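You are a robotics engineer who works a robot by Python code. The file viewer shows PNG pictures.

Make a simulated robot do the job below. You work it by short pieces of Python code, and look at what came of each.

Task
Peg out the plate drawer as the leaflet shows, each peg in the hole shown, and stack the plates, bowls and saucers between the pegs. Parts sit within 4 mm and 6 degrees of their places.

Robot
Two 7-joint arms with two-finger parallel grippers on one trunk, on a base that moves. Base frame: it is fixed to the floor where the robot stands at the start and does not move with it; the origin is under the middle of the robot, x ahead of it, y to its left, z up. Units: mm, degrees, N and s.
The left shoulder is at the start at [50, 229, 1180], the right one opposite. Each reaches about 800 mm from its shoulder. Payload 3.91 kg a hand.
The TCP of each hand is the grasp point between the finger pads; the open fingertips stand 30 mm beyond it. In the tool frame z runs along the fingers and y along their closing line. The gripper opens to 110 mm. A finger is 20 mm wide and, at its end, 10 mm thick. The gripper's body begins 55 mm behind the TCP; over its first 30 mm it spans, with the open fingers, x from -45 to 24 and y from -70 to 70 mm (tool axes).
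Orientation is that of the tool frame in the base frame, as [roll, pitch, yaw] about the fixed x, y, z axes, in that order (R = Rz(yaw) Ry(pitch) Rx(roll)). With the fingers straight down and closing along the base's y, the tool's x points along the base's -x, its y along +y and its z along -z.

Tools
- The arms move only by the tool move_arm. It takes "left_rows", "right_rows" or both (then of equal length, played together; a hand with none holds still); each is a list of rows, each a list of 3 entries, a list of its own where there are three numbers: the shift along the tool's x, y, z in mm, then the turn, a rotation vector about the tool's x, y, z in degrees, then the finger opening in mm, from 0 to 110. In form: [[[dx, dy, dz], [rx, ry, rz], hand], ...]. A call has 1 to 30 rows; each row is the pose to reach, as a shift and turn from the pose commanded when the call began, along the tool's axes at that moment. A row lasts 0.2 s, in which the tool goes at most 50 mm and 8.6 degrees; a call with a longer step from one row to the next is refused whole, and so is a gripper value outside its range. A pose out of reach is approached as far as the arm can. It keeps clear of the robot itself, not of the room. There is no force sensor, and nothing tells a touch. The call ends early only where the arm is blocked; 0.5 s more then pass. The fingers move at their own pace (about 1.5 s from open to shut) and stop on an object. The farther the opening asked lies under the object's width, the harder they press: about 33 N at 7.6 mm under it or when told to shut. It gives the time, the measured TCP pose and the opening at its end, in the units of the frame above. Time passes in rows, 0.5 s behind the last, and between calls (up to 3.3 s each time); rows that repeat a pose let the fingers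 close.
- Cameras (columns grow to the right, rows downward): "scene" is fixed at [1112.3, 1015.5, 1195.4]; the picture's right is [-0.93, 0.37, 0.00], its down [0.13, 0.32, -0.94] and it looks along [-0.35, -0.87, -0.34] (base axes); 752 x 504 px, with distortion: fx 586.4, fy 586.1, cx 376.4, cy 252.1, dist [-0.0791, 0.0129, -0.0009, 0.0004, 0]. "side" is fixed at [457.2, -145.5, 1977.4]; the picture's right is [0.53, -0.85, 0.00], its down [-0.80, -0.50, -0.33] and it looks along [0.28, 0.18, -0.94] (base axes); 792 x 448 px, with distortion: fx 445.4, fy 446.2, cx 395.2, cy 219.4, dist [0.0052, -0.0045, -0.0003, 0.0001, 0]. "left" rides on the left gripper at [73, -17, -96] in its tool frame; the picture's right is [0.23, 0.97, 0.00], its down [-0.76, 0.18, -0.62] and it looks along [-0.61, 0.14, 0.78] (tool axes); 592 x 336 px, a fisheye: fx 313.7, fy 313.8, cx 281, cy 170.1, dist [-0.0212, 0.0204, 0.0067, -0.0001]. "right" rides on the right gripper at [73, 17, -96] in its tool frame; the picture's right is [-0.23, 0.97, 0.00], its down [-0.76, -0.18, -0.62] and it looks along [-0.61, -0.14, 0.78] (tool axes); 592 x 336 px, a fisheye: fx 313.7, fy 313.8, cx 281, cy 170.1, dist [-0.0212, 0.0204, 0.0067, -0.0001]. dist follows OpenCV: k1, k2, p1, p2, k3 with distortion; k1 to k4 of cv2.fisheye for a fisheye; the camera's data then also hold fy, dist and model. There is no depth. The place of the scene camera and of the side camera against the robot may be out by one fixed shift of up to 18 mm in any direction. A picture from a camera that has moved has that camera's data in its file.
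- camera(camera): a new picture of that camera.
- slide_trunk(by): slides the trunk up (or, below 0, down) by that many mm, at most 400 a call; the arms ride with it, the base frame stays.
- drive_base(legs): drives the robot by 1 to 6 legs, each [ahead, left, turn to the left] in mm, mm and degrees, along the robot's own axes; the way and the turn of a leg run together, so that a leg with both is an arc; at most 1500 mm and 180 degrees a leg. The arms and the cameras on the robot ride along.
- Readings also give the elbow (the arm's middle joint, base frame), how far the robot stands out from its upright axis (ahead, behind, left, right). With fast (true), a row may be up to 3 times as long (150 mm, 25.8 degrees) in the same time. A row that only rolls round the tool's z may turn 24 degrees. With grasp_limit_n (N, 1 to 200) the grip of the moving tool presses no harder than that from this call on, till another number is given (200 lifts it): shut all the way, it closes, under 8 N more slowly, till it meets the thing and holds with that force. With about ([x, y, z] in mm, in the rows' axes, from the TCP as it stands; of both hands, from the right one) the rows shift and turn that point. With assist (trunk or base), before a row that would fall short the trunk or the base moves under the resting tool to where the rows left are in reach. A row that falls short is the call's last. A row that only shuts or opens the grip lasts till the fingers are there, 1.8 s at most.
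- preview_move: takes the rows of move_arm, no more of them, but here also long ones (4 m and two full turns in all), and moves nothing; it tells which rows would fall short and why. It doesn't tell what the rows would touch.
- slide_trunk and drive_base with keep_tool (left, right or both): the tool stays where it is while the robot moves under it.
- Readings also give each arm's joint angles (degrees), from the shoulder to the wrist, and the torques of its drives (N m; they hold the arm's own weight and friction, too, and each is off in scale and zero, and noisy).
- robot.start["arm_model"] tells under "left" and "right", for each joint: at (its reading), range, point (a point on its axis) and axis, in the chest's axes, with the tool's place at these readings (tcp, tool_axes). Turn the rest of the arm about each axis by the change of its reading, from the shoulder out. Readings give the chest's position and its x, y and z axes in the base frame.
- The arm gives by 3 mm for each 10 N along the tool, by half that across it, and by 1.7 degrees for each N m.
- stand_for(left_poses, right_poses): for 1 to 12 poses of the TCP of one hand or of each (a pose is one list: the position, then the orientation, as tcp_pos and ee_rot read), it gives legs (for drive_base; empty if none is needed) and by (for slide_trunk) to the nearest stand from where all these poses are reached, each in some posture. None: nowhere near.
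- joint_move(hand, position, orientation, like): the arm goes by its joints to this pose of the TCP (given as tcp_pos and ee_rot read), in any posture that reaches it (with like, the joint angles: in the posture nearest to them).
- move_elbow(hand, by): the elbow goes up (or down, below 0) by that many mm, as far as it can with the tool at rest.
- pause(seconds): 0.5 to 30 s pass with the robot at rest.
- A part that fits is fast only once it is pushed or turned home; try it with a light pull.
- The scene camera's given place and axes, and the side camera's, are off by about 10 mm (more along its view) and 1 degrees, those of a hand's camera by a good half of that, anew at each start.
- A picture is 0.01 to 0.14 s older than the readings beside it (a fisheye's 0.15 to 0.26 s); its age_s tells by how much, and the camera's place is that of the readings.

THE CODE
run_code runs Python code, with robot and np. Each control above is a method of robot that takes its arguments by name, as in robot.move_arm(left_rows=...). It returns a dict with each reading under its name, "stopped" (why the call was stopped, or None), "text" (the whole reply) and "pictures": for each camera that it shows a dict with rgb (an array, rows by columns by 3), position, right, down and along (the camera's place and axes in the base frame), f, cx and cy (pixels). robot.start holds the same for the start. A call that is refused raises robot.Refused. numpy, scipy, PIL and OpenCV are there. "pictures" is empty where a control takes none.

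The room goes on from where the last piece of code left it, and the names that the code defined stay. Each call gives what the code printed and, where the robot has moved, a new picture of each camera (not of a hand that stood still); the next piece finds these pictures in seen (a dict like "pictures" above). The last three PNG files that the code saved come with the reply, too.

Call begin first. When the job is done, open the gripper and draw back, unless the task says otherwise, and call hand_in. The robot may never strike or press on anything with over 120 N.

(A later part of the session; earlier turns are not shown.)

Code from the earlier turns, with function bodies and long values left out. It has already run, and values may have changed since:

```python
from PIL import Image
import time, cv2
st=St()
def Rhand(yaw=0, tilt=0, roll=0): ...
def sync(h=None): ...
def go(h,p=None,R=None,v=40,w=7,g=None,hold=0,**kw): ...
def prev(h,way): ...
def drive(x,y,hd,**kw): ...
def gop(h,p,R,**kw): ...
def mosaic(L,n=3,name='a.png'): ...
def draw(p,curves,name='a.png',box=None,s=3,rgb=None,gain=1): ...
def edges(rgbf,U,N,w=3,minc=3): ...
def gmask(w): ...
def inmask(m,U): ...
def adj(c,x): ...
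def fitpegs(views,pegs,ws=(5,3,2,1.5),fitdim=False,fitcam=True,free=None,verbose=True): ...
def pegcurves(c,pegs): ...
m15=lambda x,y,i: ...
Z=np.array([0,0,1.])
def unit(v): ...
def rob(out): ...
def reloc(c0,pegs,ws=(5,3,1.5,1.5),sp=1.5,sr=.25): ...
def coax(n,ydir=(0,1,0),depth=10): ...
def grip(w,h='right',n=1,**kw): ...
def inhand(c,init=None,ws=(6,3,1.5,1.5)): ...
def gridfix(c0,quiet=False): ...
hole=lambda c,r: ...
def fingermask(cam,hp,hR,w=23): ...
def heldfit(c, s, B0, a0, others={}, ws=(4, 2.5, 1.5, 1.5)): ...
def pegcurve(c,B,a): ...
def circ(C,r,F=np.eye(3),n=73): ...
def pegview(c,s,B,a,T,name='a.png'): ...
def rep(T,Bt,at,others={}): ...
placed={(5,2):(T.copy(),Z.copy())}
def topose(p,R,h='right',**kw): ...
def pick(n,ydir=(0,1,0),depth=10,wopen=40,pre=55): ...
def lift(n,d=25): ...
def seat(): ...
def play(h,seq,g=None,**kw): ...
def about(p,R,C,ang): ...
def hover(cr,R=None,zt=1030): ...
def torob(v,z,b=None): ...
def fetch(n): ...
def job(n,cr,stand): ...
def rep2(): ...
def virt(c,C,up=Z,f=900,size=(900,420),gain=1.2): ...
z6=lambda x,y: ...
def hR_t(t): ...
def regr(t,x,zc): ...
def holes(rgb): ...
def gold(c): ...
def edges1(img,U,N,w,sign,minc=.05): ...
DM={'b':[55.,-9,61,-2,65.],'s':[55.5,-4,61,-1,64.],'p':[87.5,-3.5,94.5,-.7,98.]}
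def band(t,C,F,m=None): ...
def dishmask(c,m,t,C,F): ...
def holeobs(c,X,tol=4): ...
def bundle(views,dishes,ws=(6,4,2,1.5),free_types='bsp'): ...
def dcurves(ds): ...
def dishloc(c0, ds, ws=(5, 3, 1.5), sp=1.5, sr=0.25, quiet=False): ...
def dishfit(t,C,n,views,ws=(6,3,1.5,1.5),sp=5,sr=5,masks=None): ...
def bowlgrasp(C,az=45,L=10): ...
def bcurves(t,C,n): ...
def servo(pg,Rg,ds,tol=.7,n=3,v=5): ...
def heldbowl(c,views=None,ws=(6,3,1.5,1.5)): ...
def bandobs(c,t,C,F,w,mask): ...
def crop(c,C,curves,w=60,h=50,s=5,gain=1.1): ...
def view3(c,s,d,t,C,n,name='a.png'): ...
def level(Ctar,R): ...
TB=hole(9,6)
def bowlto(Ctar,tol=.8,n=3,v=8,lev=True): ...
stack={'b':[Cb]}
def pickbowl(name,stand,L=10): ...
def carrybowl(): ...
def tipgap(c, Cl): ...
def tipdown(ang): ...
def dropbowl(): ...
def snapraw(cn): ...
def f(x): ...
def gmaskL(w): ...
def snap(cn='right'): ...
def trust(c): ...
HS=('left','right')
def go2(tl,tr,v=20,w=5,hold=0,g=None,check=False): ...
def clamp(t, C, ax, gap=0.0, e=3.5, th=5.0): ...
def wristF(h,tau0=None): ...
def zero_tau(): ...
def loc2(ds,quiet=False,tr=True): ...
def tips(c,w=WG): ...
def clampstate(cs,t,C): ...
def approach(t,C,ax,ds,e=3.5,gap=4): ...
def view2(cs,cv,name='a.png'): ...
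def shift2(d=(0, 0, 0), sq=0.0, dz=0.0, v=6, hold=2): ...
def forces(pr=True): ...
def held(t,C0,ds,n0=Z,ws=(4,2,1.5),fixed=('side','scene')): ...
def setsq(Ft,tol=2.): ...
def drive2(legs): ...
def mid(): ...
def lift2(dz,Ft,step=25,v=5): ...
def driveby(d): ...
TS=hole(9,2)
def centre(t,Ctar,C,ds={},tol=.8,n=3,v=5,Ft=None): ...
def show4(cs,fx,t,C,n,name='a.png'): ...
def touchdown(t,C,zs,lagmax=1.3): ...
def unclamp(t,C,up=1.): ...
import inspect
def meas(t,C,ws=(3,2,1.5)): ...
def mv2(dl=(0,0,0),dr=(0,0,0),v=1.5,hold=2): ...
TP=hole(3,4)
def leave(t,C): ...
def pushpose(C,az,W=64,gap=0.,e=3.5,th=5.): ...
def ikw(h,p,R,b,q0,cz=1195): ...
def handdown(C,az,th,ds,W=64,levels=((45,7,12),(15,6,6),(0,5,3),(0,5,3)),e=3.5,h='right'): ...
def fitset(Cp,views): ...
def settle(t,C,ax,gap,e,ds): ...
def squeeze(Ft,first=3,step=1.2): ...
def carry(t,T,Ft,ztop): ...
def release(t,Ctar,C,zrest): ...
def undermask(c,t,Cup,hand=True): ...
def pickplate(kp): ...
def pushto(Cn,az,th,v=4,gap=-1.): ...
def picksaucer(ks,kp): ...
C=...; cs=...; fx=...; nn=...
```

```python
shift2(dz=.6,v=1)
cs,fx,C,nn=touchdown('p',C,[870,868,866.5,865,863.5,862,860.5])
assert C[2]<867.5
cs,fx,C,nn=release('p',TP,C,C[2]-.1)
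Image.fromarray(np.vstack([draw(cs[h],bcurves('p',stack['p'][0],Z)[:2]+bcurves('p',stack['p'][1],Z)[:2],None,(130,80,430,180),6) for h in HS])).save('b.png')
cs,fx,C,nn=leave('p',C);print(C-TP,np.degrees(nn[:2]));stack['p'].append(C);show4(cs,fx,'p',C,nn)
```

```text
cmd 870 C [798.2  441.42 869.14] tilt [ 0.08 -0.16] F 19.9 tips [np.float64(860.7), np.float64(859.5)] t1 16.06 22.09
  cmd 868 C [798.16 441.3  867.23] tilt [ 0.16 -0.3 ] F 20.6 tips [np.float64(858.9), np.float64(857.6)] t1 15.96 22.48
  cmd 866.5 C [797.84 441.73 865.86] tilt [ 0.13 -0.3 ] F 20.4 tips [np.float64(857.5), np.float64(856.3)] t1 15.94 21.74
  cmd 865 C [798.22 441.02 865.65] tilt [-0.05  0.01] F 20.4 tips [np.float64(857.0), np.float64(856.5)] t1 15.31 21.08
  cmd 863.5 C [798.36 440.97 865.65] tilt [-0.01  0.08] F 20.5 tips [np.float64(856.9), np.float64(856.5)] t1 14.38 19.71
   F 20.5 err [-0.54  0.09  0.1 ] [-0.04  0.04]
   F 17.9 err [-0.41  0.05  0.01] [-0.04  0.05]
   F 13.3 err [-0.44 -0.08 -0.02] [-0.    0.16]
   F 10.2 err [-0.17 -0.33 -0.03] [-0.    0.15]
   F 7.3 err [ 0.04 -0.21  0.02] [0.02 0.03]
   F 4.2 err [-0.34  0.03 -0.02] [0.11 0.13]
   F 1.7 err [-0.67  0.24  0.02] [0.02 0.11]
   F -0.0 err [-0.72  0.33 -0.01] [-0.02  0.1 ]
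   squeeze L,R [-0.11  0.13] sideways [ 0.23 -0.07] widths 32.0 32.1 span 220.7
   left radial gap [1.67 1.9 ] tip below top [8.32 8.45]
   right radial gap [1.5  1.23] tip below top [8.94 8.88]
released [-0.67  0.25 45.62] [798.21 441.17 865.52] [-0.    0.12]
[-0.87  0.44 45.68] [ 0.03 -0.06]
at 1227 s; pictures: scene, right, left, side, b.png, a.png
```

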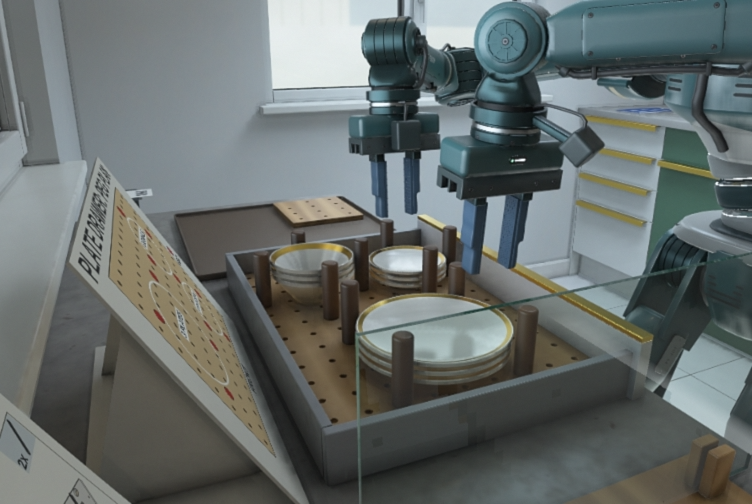

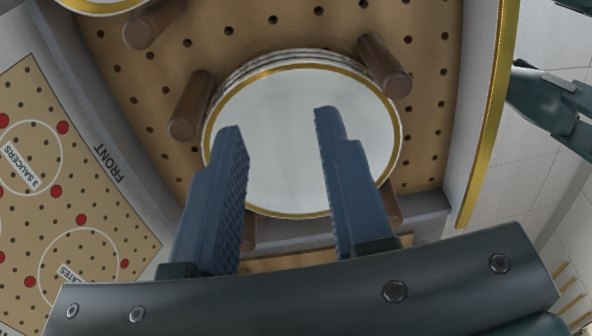

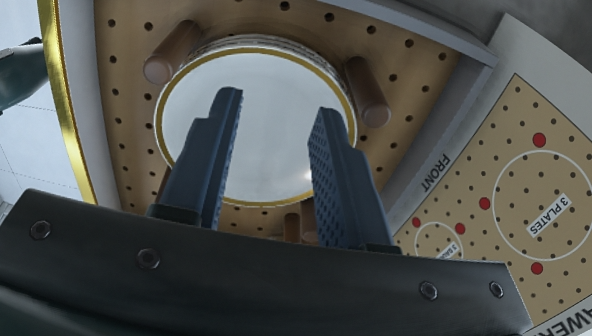

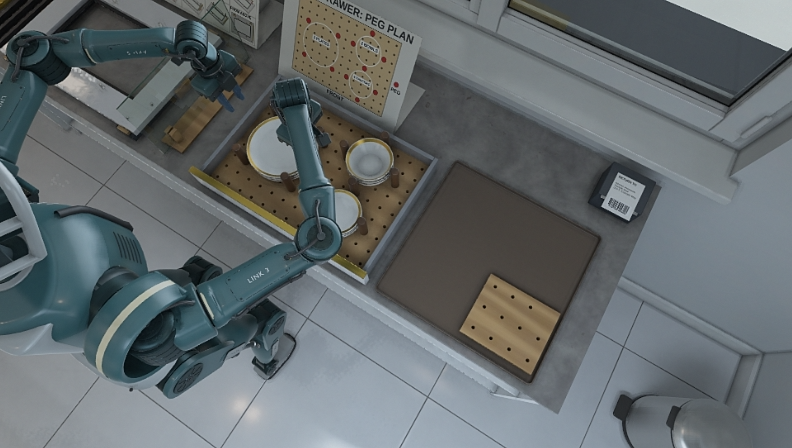

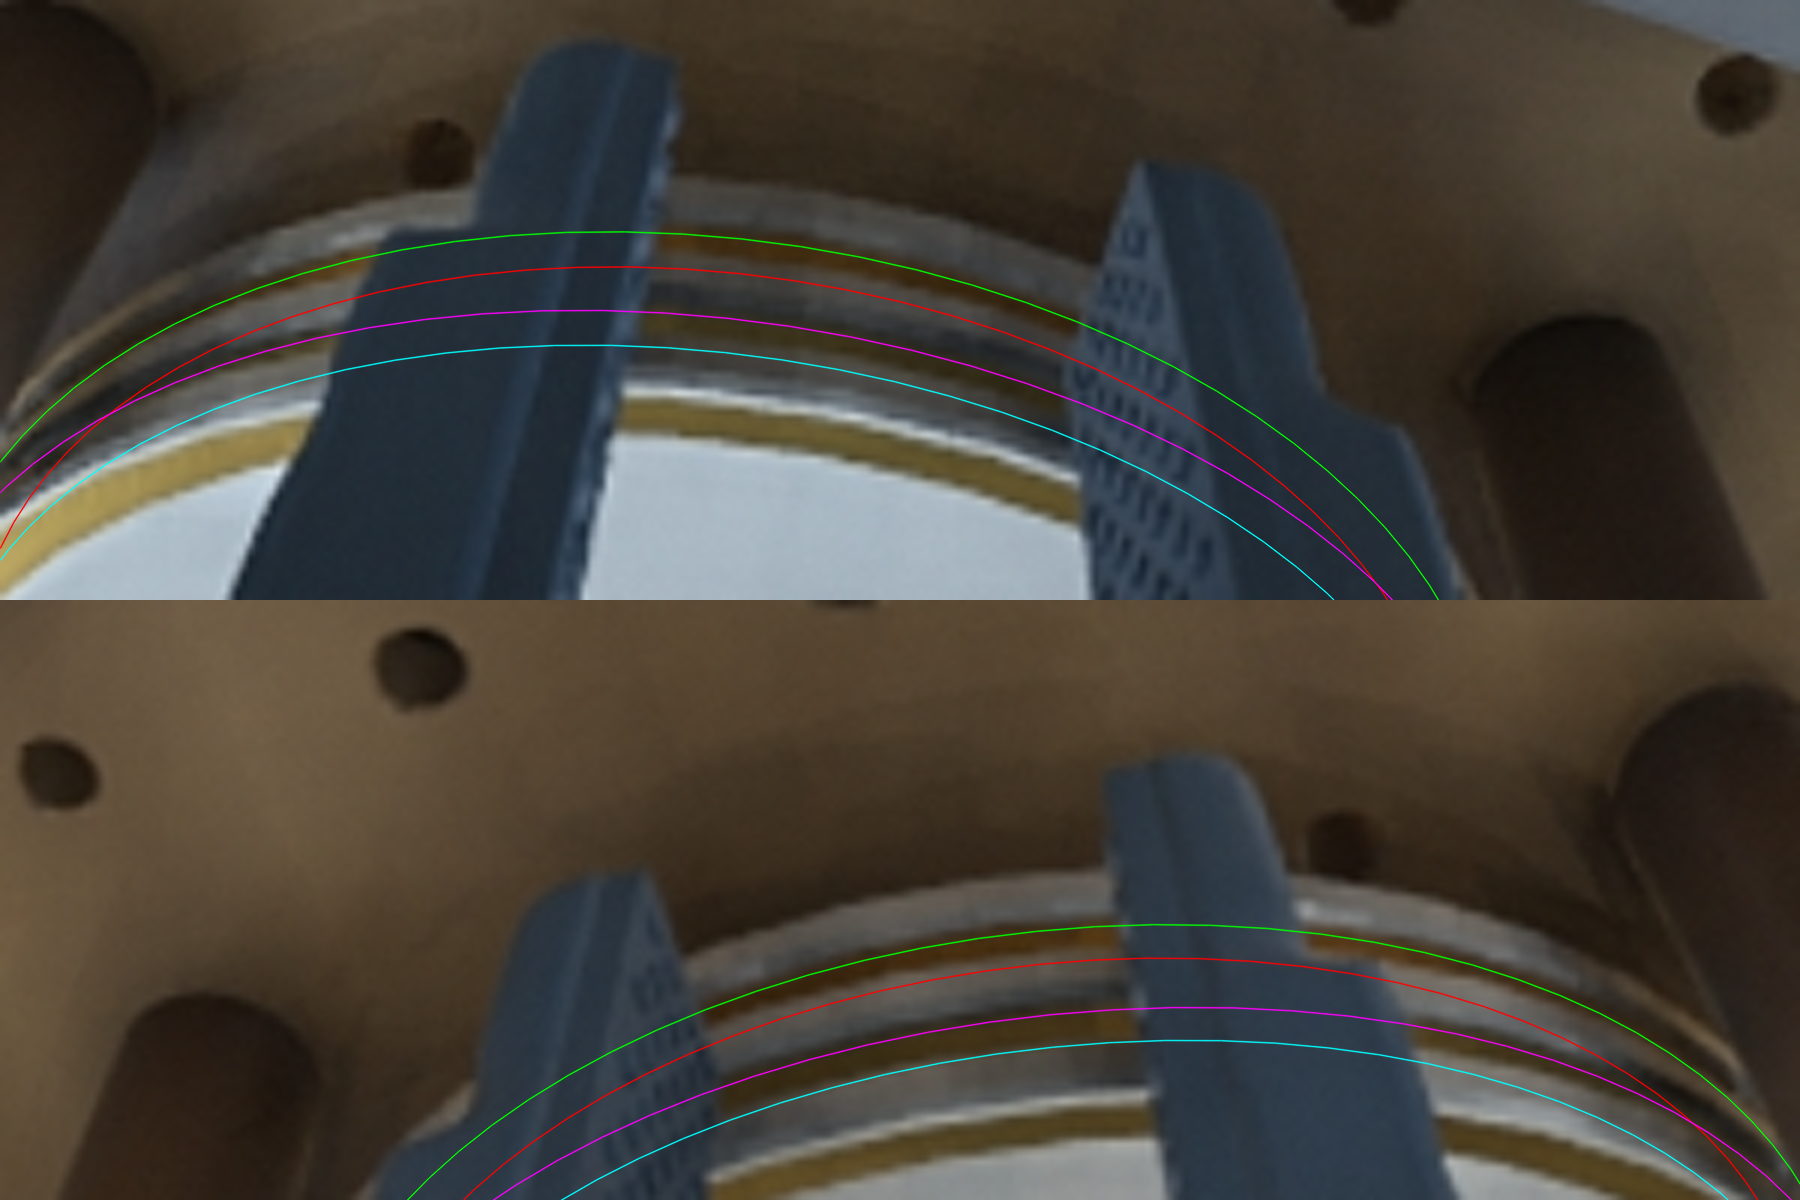

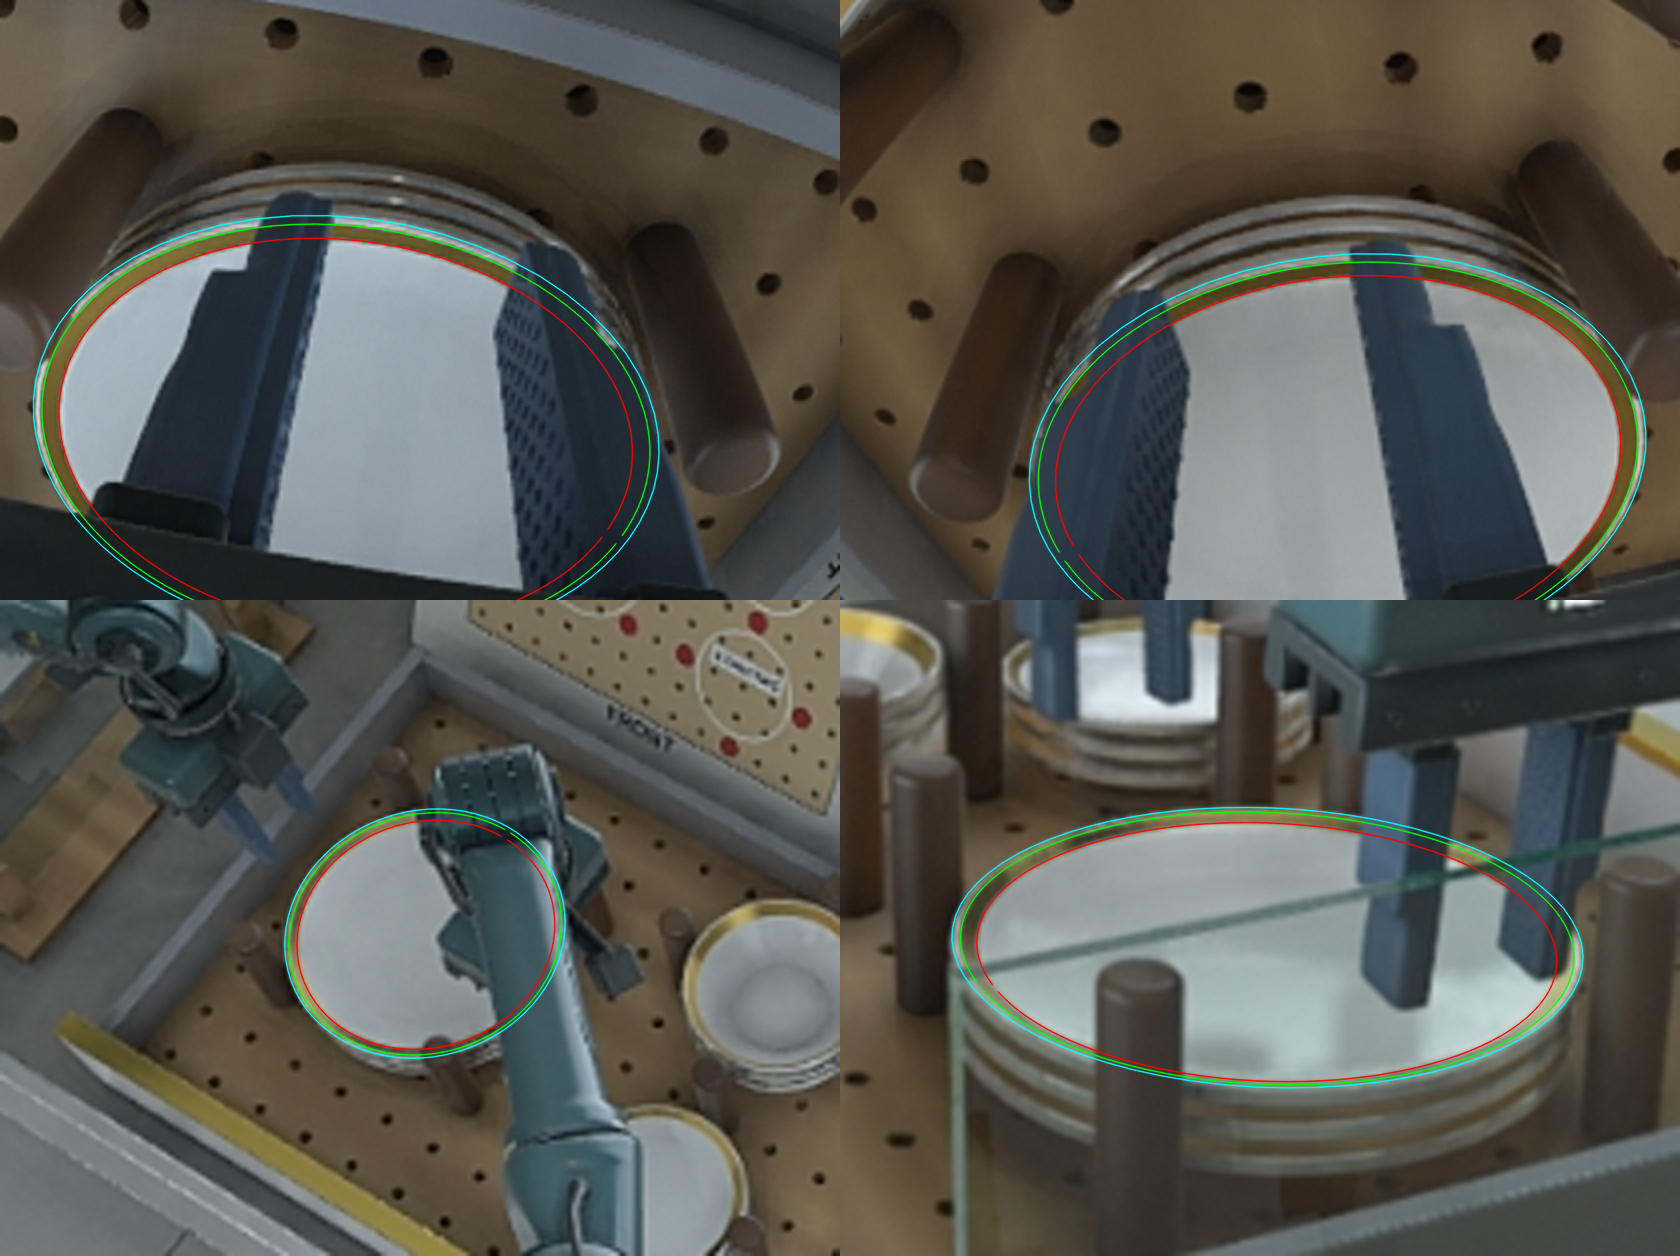

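```python
drive(245,130,0)
sync('left');p,R=st.cmd['left']
gop('left',torob([430,260],1040),R,v=25,w=5)
drive(255,140,40)
def bpose(C,az,gap,ztip,th=0.,W=32.):
    u=-np.array([np.cos(np.radians(az)),np.sin(np.radians(az)),0]);R=Rhand(az,th)
    return np.r_[(np.array(C)+u*(np.sqrt(64.3**2-W**2/4)+gap))[:2],ztip]-R@[-10,0,30],R
sync('right');B3=stack['b'][2].copy()
w1=(np.array([840,250,1000.]),Rhand(175,0));w2=bpose(B3,225,6,950)
print(prev('right',[w1,w2,bpose(B3,225,5,872)]))
gop('right',*w1,v=25,w=6);gop('right',*w2,v=20,w=6,hold=2)
c=dishloc(snap('right'),{});fx=[snap('side'),snap('scene')]
C,nn,info=dishfit('b',B3,Z,[c]+fx,(3,2,1.5),sp=3,sr=3);print(C-TB,np.degrees(nn[:2]),info)
print(st.r['right_joint angles'],st.r['right_elbow'])
draw(c,bcurves('b',C,nn),'a.png',None,2.5);
```

```text
base [245.  126.5  -0.1] [243.9, 126.4, 1197.5] [604.0, 295.0, 398.0, 422.0]
base [253.4 141.8  39.5] [254.3, 140.3, 1199.0] [603.0, 295.0, 552.0, 421.0]
every row is in reach
loc right n 0 19 rms 0.54 d [ 0.28  0.7  -0.01 -0.04 -0.07  0.16] hand-cmd [-0.96 -0.54 -0.88] [-0.17  0.02  0.26]
[ 2.24  0.97 70.01] [-0.36  0.41] (324, np.float64(0.69))
[80.1, 36.9, -74.3, 53.1, -102.2, 93.0, 9.1] [746.8, 25.6, 1159.4]
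at 1239 s; pictures: scene, right, left, side, a.png
```

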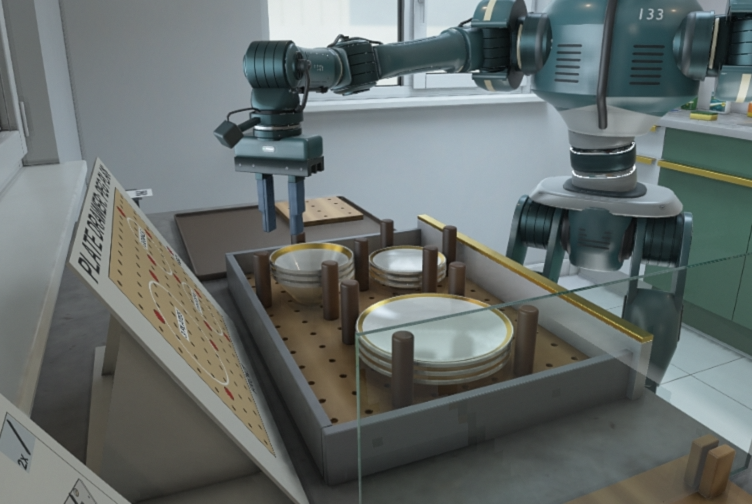

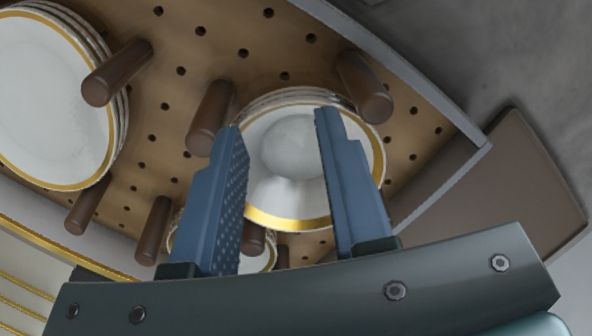

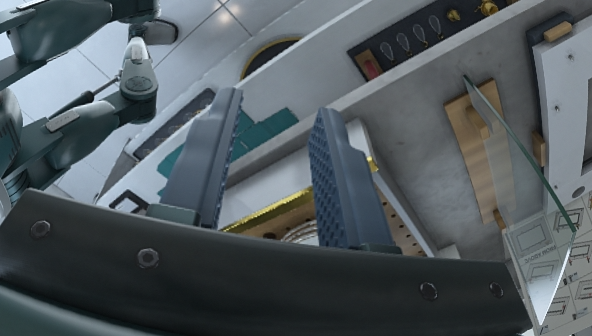

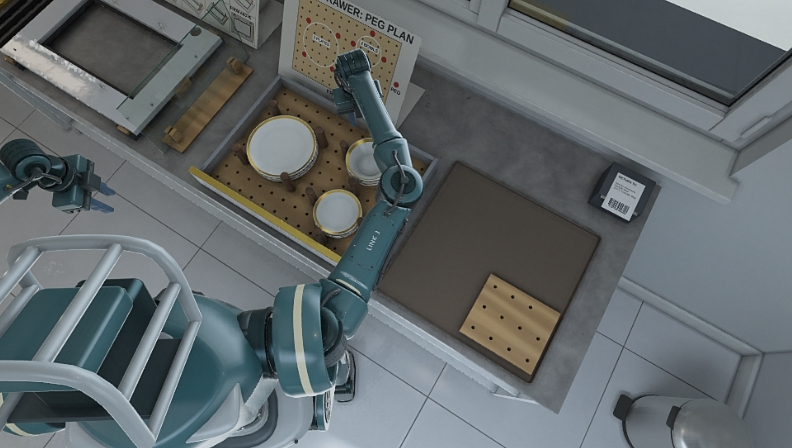

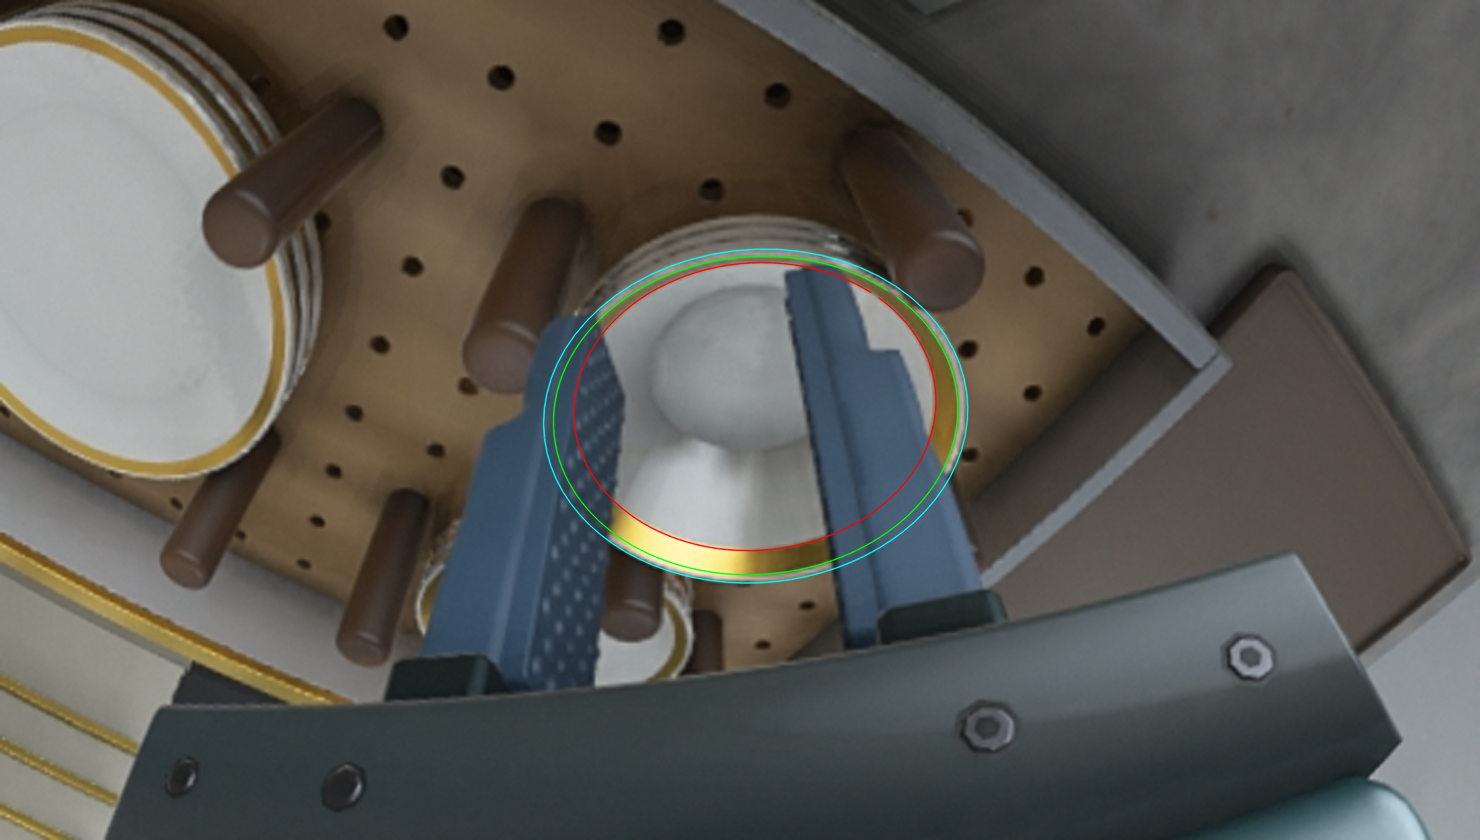

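```python
B3=np.r_[C[:2],890.4];trust(c)
for zt,gp,v in ((905,5,10),(873,4,4),(873,3,2)):
    gop('right',*bpose(B3,225,gp,zt),v=v,hold=2);c=dishloc(snap('right'),{});trust(c)
zero_tau();u=np.array([-.707,-.707,0]);C=B3.copy()
def mb(C):
    c=dishloc(snap('right'),{},quiet=True);fx=[snap('side'),snap('scene')]
    C,nn,info=dishfit('b',C,Z,[c]+fx,(3,2,1.5),sp=3,sr=1);T_=tips(c)
    print(C-TB,np.degrees(nn[:2]),info,'gap',np.hypot(*(T_-C)[:,:2].T)-64.3,'F',wristF('right'));return c,fx,C,nn
c,fx,C,nn=mb(C);a0=(C-TB)@u
go('right',st.cmd['right'][0]+u*2.5,v=1.5,hold=2)
for k in range(7):
    c,fx,C,nn=mb(C)
    if (C-TB)@u-a0>1.5 or np.linalg.norm(wristF('right'))>6: break
    go('right',st.cmd['right'][0]+u*.8,v=1,hold=2)
go('right',st.cmd['right'][0]-u*4,v=1.5,hold=2);c,fx,C,nn=mb(C)
draw(c,bcurves('b',C,nn),'b.png',None,2.5)
go('right',st.cmd['right'][0]+Z*30,v=5);go('right',st.cmd['right'][0]+Z*50,v=15,hold=2);c,fx,C,nn=mb(C)
draw(c,bcurves('b',C,nn),'a.png',None,2.5);
```

```text
loc right n 0 16 rms 0.65 d [-0.78 -0.27 -0.46 -0.05 -0.01  0.  ] hand-cmd [ 0.18 -0.82  0.92] [-0.18  0.07  0.09]
loc right n 0 17 rms 0.65 d [-0.13  0.68 -0.28 -0.02 -0.03 -0.07] hand-cmd [ 0.24 -0.34 -0.92] [ 0.12 -0.01 -0.22]
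loc right n 0 14 rms 0.55 d [-0.29  0.75  0.12 -0.04 -0.08  0.01] hand-cmd [-0.3  -0.42  0.14] [ 0.12 -0.09 -0.24]
[ 2.19  0.91 70.34] [-0.38  0.1 ] (209, np.float64(0.68)) gap [2.5  2.63] F [-0. -0.]
[ 2.27  0.92 70.38] [-0.35  0.12] (197, np.float64(0.69)) gap [0.39 0.59] F [-0.09 -0.05]
[ 2.25  1.02 70.28] [-0.28  0.18] (202, np.float64(0.68)) gap [-0.29  0.45] F [0.12 0.08]
[ 2.26  0.91 70.36] [-0.28  0.02] (205, np.float64(0.69)) gap [-0.21  0.43] F [ 0.1  -0.02]
[ 2.25  0.9  70.37] [-0.29  0.03] (205, np.float64(0.69)) gap [-1.04 -0.57] F [ 0.07 -0.05]
[ 2.06  0.62 70.33] [-0.28  0.03] (206, np.float64(0.67)) gap [-1.27 -0.94] F [-0.66 -0.83]
[ 0.96  0.17 70.3 ] [-0.32  0.15] (204, np.float64(0.68)) gap [-1.46 -1.07] F [-0.97 -0.95]
[ 0.67 -0.35 70.35] [-0.28  0.03] (205, np.float64(0.68)) gap [-1.33 -1.08] F [-1.27 -1.52]
[ 0.64 -0.37 70.39] [-0.28  0.01] (200, np.float64(0.66)) gap [1.31 2.13] F [0.22 0.07]
[ 0.6  -0.16 70.03] [-0.33  0.42] (338, np.float64(0.64)) gap [2.81 3.41] F [ 0.06 -0.15]
at 1253 s; pictures: scene, right, side, b.png, a.png
```

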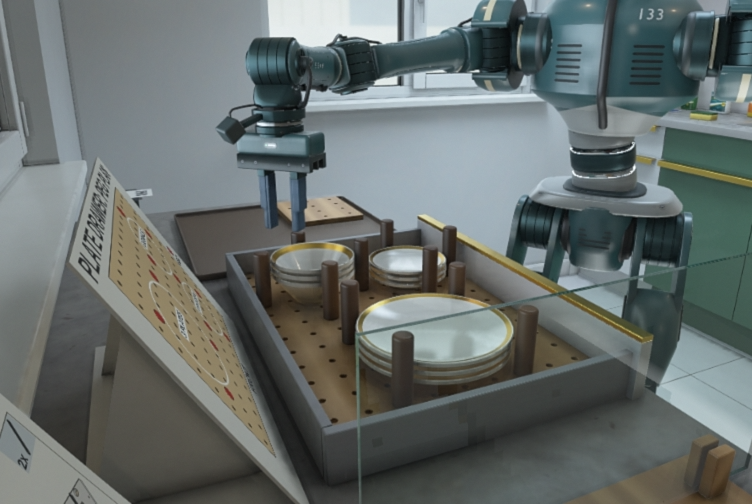

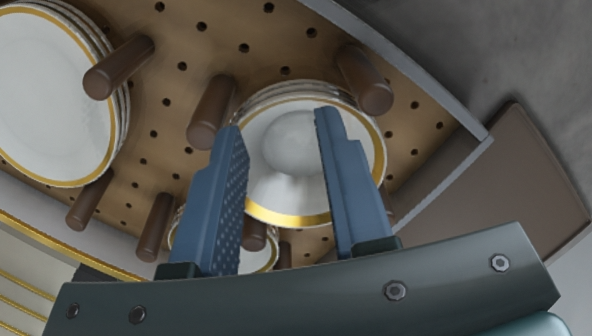

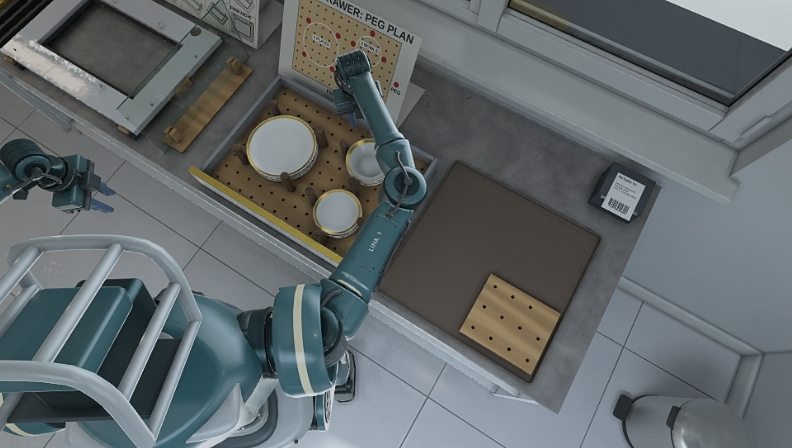

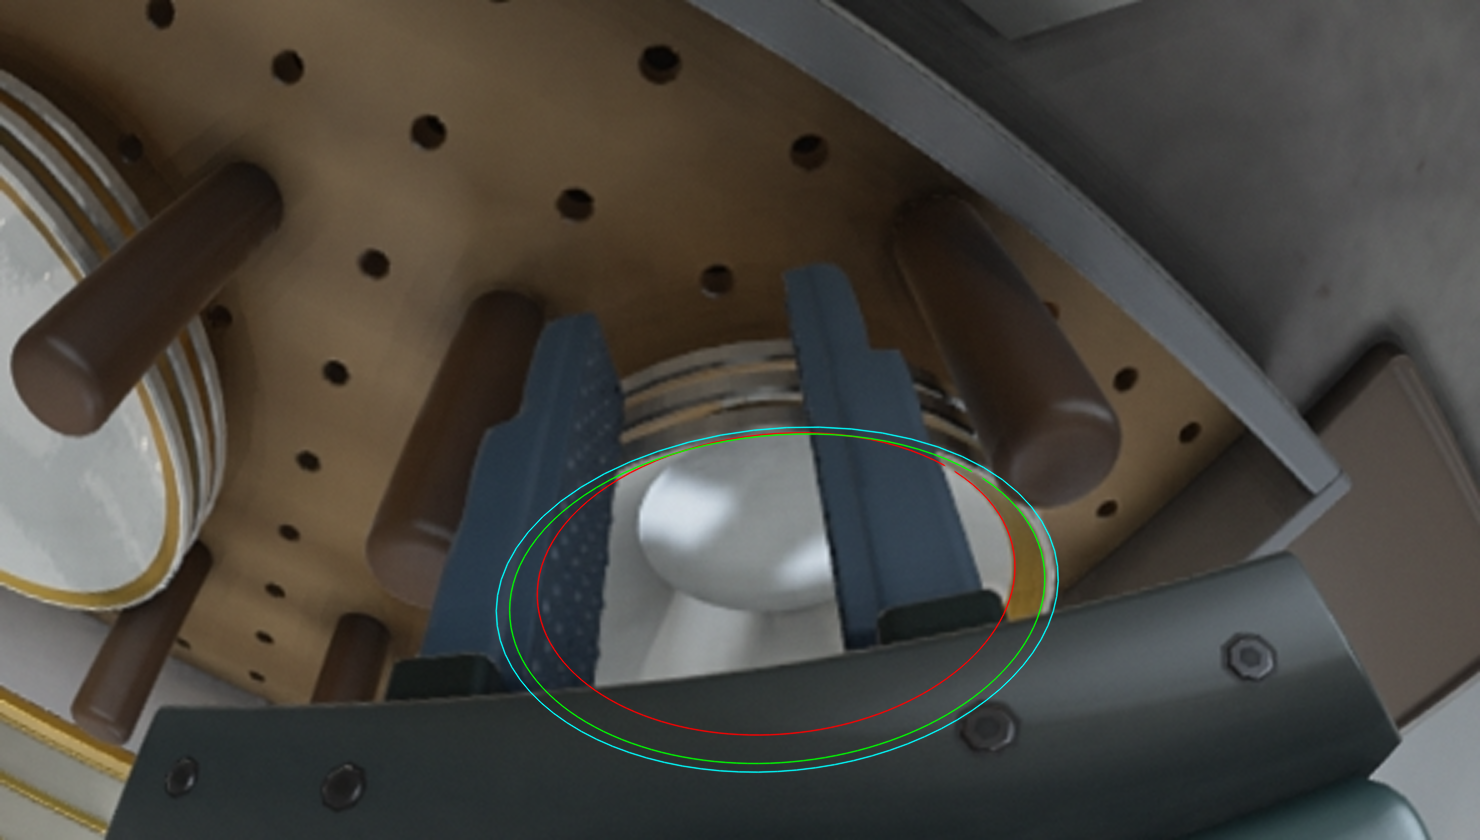

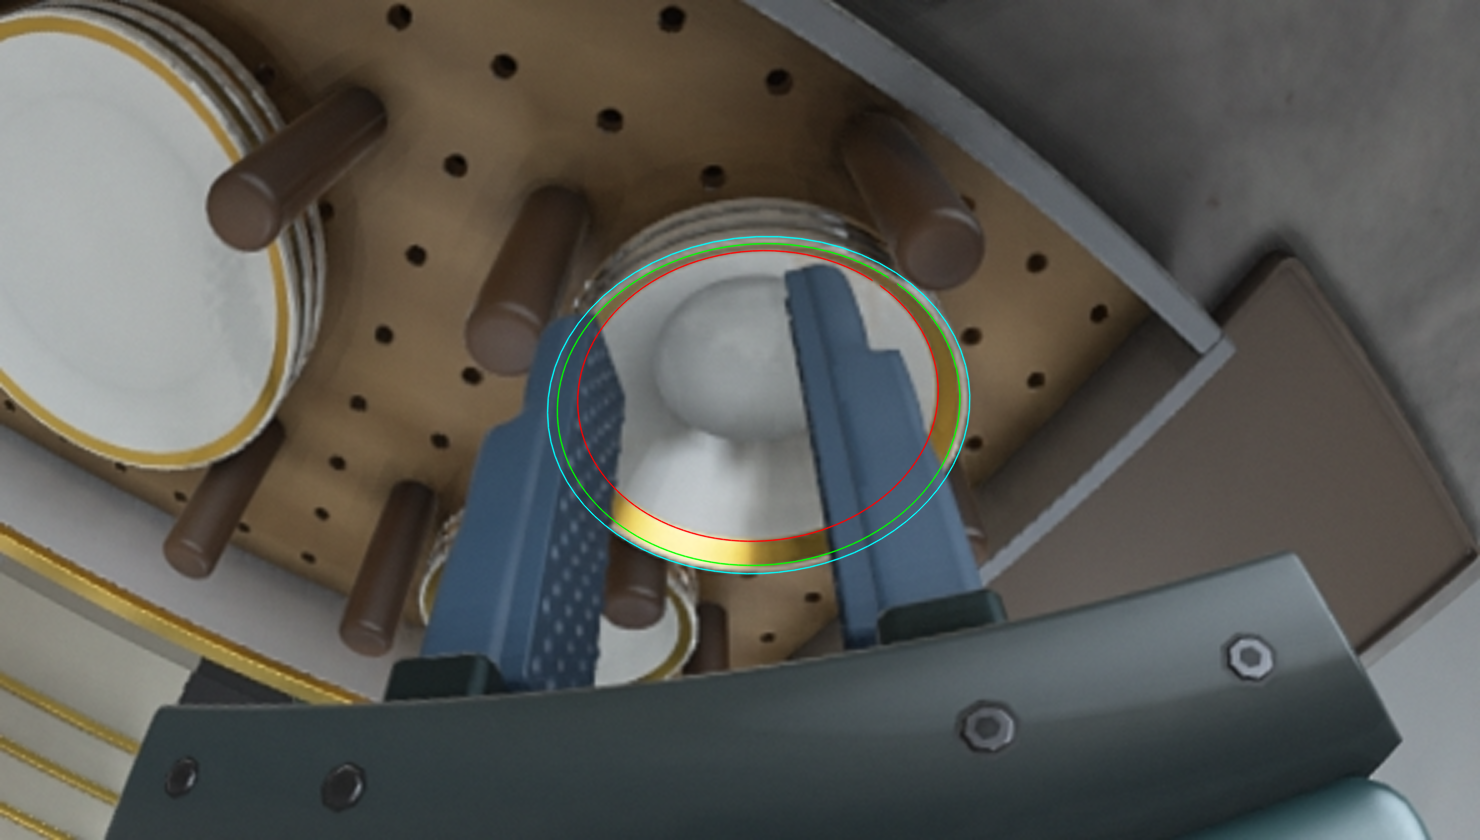

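```python
stack['b'][2]=C
sync('right');gop('right',[900,230,1040],Rhand(-135,0),v=25,g=110)
gop('right',[800,180,1050],Rhand(-65,0),v=25,w=6);gop('right',[740,150,1050],Rhand(10,0),v=25,w=6)
sync('left');gop('left',torob([380,230],1060),st.cmd['left'][1],v=25,g=110)
drive(235,330,0)
V=[]
for p,R in (([760,170,1030],Rhand(0,0)),([760,320,1040],Rhand(0,0)),([740,420,1030],Rhand(15,0))):
    topose(p,R,v=25,hold=3);V.append(dishloc(snap('right'),{}))
topose([800,330,1090],Rhand(0,30),v=25,w=5,hold=3);VL=snap('right')
mosaic(V+[VL],2,'a.png');print(placed)
```

```text
base [237.7 335.8   0.5] [235.9, 331.8, 1199.4] [448.0, 295.0, 558.0, 580.0]
loc right n 0 21 rms 0.65 d [-0.3   0.2   0.58 -0.04 -0.03 -0.05] hand-cmd [ 1.37 -0.93  0.98] [-0.2   0.1  -0.15]
loc right n 0 23 rms 0.62 d [ 0.11 -1.02 -0.25 -0.03 -0.01 -0.07] hand-cmd [-0.42 -0.55 -2.08] [0.21 0.   0.28]
loc right n 0 24 rms 0.49 d [ 0.29  0.21 -0.69  0.05  0.03  0.  ] hand-cmd [ 2.88 -1.3   1.  ] [-0.29 -0.48 -0.1 ]
{(5, 2): (array([719.05, 360.75, 819.91]), array([0., 0., 1.])), (11, 6): (array([879.52, 121.07, 819.91]), array([0., 0., 1.])), (9, 8): (array([959.36, 201.23, 819.91]), array([0., 0., 1.])), (11, 2): (array([719.52, 120.76, 819.91]), array([0., 0., 1.])), (9, 0): (array([639.37, 200.6 , 819.91]), array([0., 0., 1.])), (9, 4): (array([799.36, 200.91, 819.91]), array([0., 0., 1.])), (7, 6): (array([879.21, 281.07, 819.91]), array([0., 0., 1.])), (7, 2): (array([719.21, 280.76, 819.91]), array([0., 0., 1.])), (5, 6): (array([879.05, 361.07, 819.91]), array([0., 0., 1.])), (1, 6): (array([878.73, 521.07, 819.91]), array([0., 0., 1.])), (1, 2): (array([718.73, 520.75, 819.91]), array([0., 0., 1.]))}
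at 1273 s; pictures: scene, right, left, side, a.png
```

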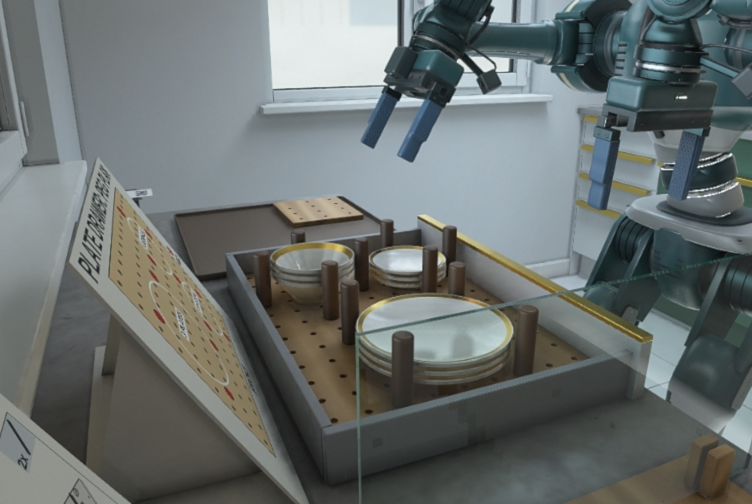

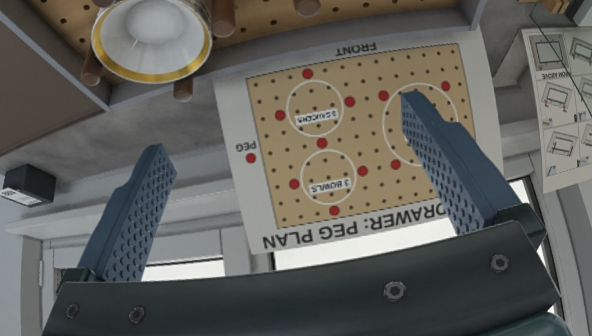

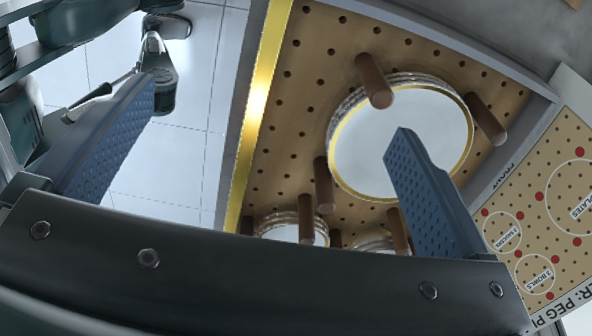

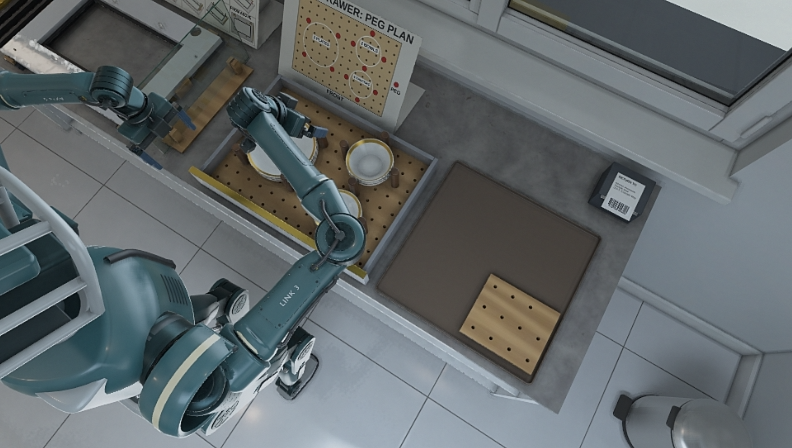

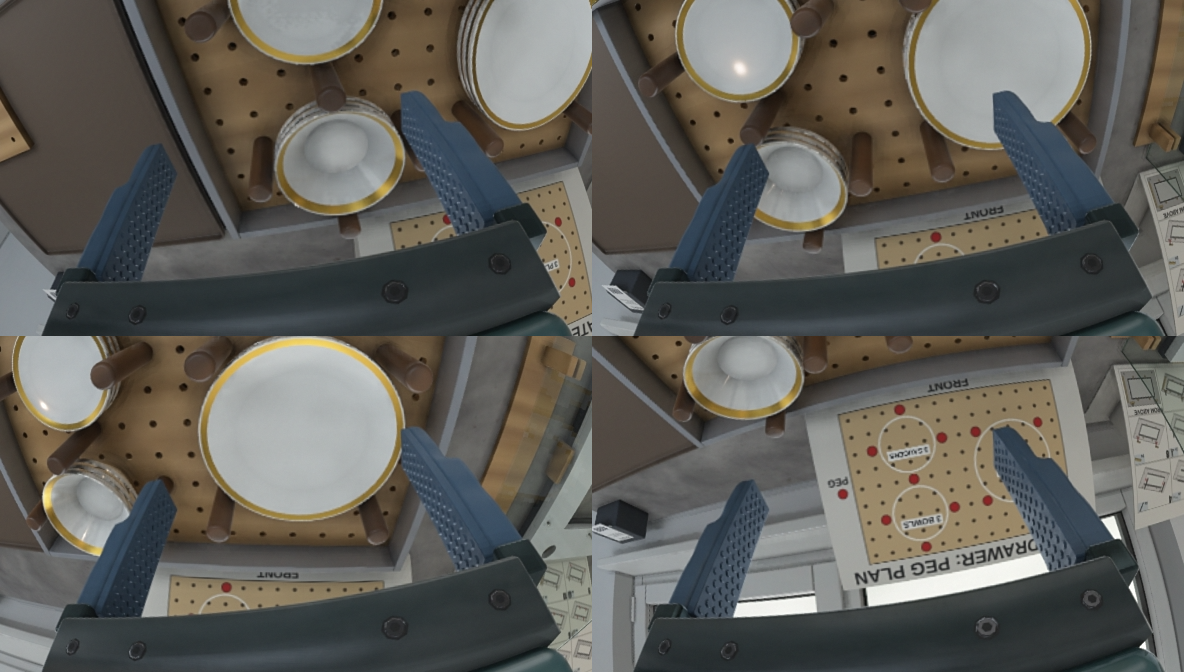

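```python
VLl=dishloc(snap('left'),{})
topose(torob([430,-180],1080),Rhand(0,0),v=25,w=5)
drive(20,100,0)
fx=[snap('side'),snap('scene')]
pg={k:(v[0].copy(),v[1].copy()) for k,v in placed.items()}
fitpegs(V+fx,pg,(3,2,1.5),fitcam=False,verbose=False)
for k in pg: print(k,pg[k][0]-placed[k][0],'top',pg[k][0]+pg[k][1]*85-placed[k][0]-Z*85,'tilt',round(np.degrees(np.arccos(pg[k][1][2])),1))
cv=[]
for t,T in (('p',TP),('s',TS),('b',TB)):
    C,nn,info=dishfit(t,stack[t][2],Z,V+fx,(3,2,1.5),sp=3,sr=3);print(t,C-T,np.degrees(nn[:2]),info);cv+=[circ(np.r_[T[:2],C[2]],DM[t][4],np.eye(3))]
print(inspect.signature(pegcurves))
def ov(c,box,s):
    cu=list(cv)
    for k,(B,a) in placed.items(): cu+=[circ(B+Z*85,10.5,np.eye(3))]
    return draw(c,cu,None,box,s,gain=1.2)
Image.fromarray(ov(fx[0],(180,80,450,290),6)).save('a.png')
Image.fromarray(np.vstack([ov(V[0],(100,0,592,250),3),ov(V[2],(0,0,492,250),3)])).save('b.png')
Image.fromarray(cv2.resize(fx[0]['rgb'][0:135,270:430],None,fx=9,fy=9,interpolation=cv2.INTER_CUBIC)).save('c.png')
```

```text
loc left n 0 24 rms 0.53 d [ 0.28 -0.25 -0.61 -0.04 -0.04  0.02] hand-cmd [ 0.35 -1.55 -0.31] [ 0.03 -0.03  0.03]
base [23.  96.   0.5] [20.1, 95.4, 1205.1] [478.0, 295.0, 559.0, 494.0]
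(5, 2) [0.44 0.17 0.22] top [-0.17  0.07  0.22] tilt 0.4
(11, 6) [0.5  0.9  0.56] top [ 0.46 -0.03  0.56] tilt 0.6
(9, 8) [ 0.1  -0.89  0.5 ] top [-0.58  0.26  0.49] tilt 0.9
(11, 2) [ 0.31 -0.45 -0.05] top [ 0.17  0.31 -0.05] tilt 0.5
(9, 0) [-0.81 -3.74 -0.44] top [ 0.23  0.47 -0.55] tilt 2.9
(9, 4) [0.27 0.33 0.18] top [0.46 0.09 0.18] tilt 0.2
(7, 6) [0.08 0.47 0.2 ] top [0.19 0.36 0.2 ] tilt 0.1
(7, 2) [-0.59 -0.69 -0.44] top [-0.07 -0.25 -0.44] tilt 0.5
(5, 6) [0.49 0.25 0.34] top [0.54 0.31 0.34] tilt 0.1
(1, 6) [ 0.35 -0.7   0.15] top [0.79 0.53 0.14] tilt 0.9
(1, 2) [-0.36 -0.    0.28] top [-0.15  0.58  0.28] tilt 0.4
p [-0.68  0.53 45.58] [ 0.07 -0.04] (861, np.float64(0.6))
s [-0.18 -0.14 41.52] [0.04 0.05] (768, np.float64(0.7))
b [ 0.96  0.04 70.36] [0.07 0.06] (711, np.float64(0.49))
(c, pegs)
at 1278 s; pictures: scene, right, left, side, a.png, b.png, c.png
```

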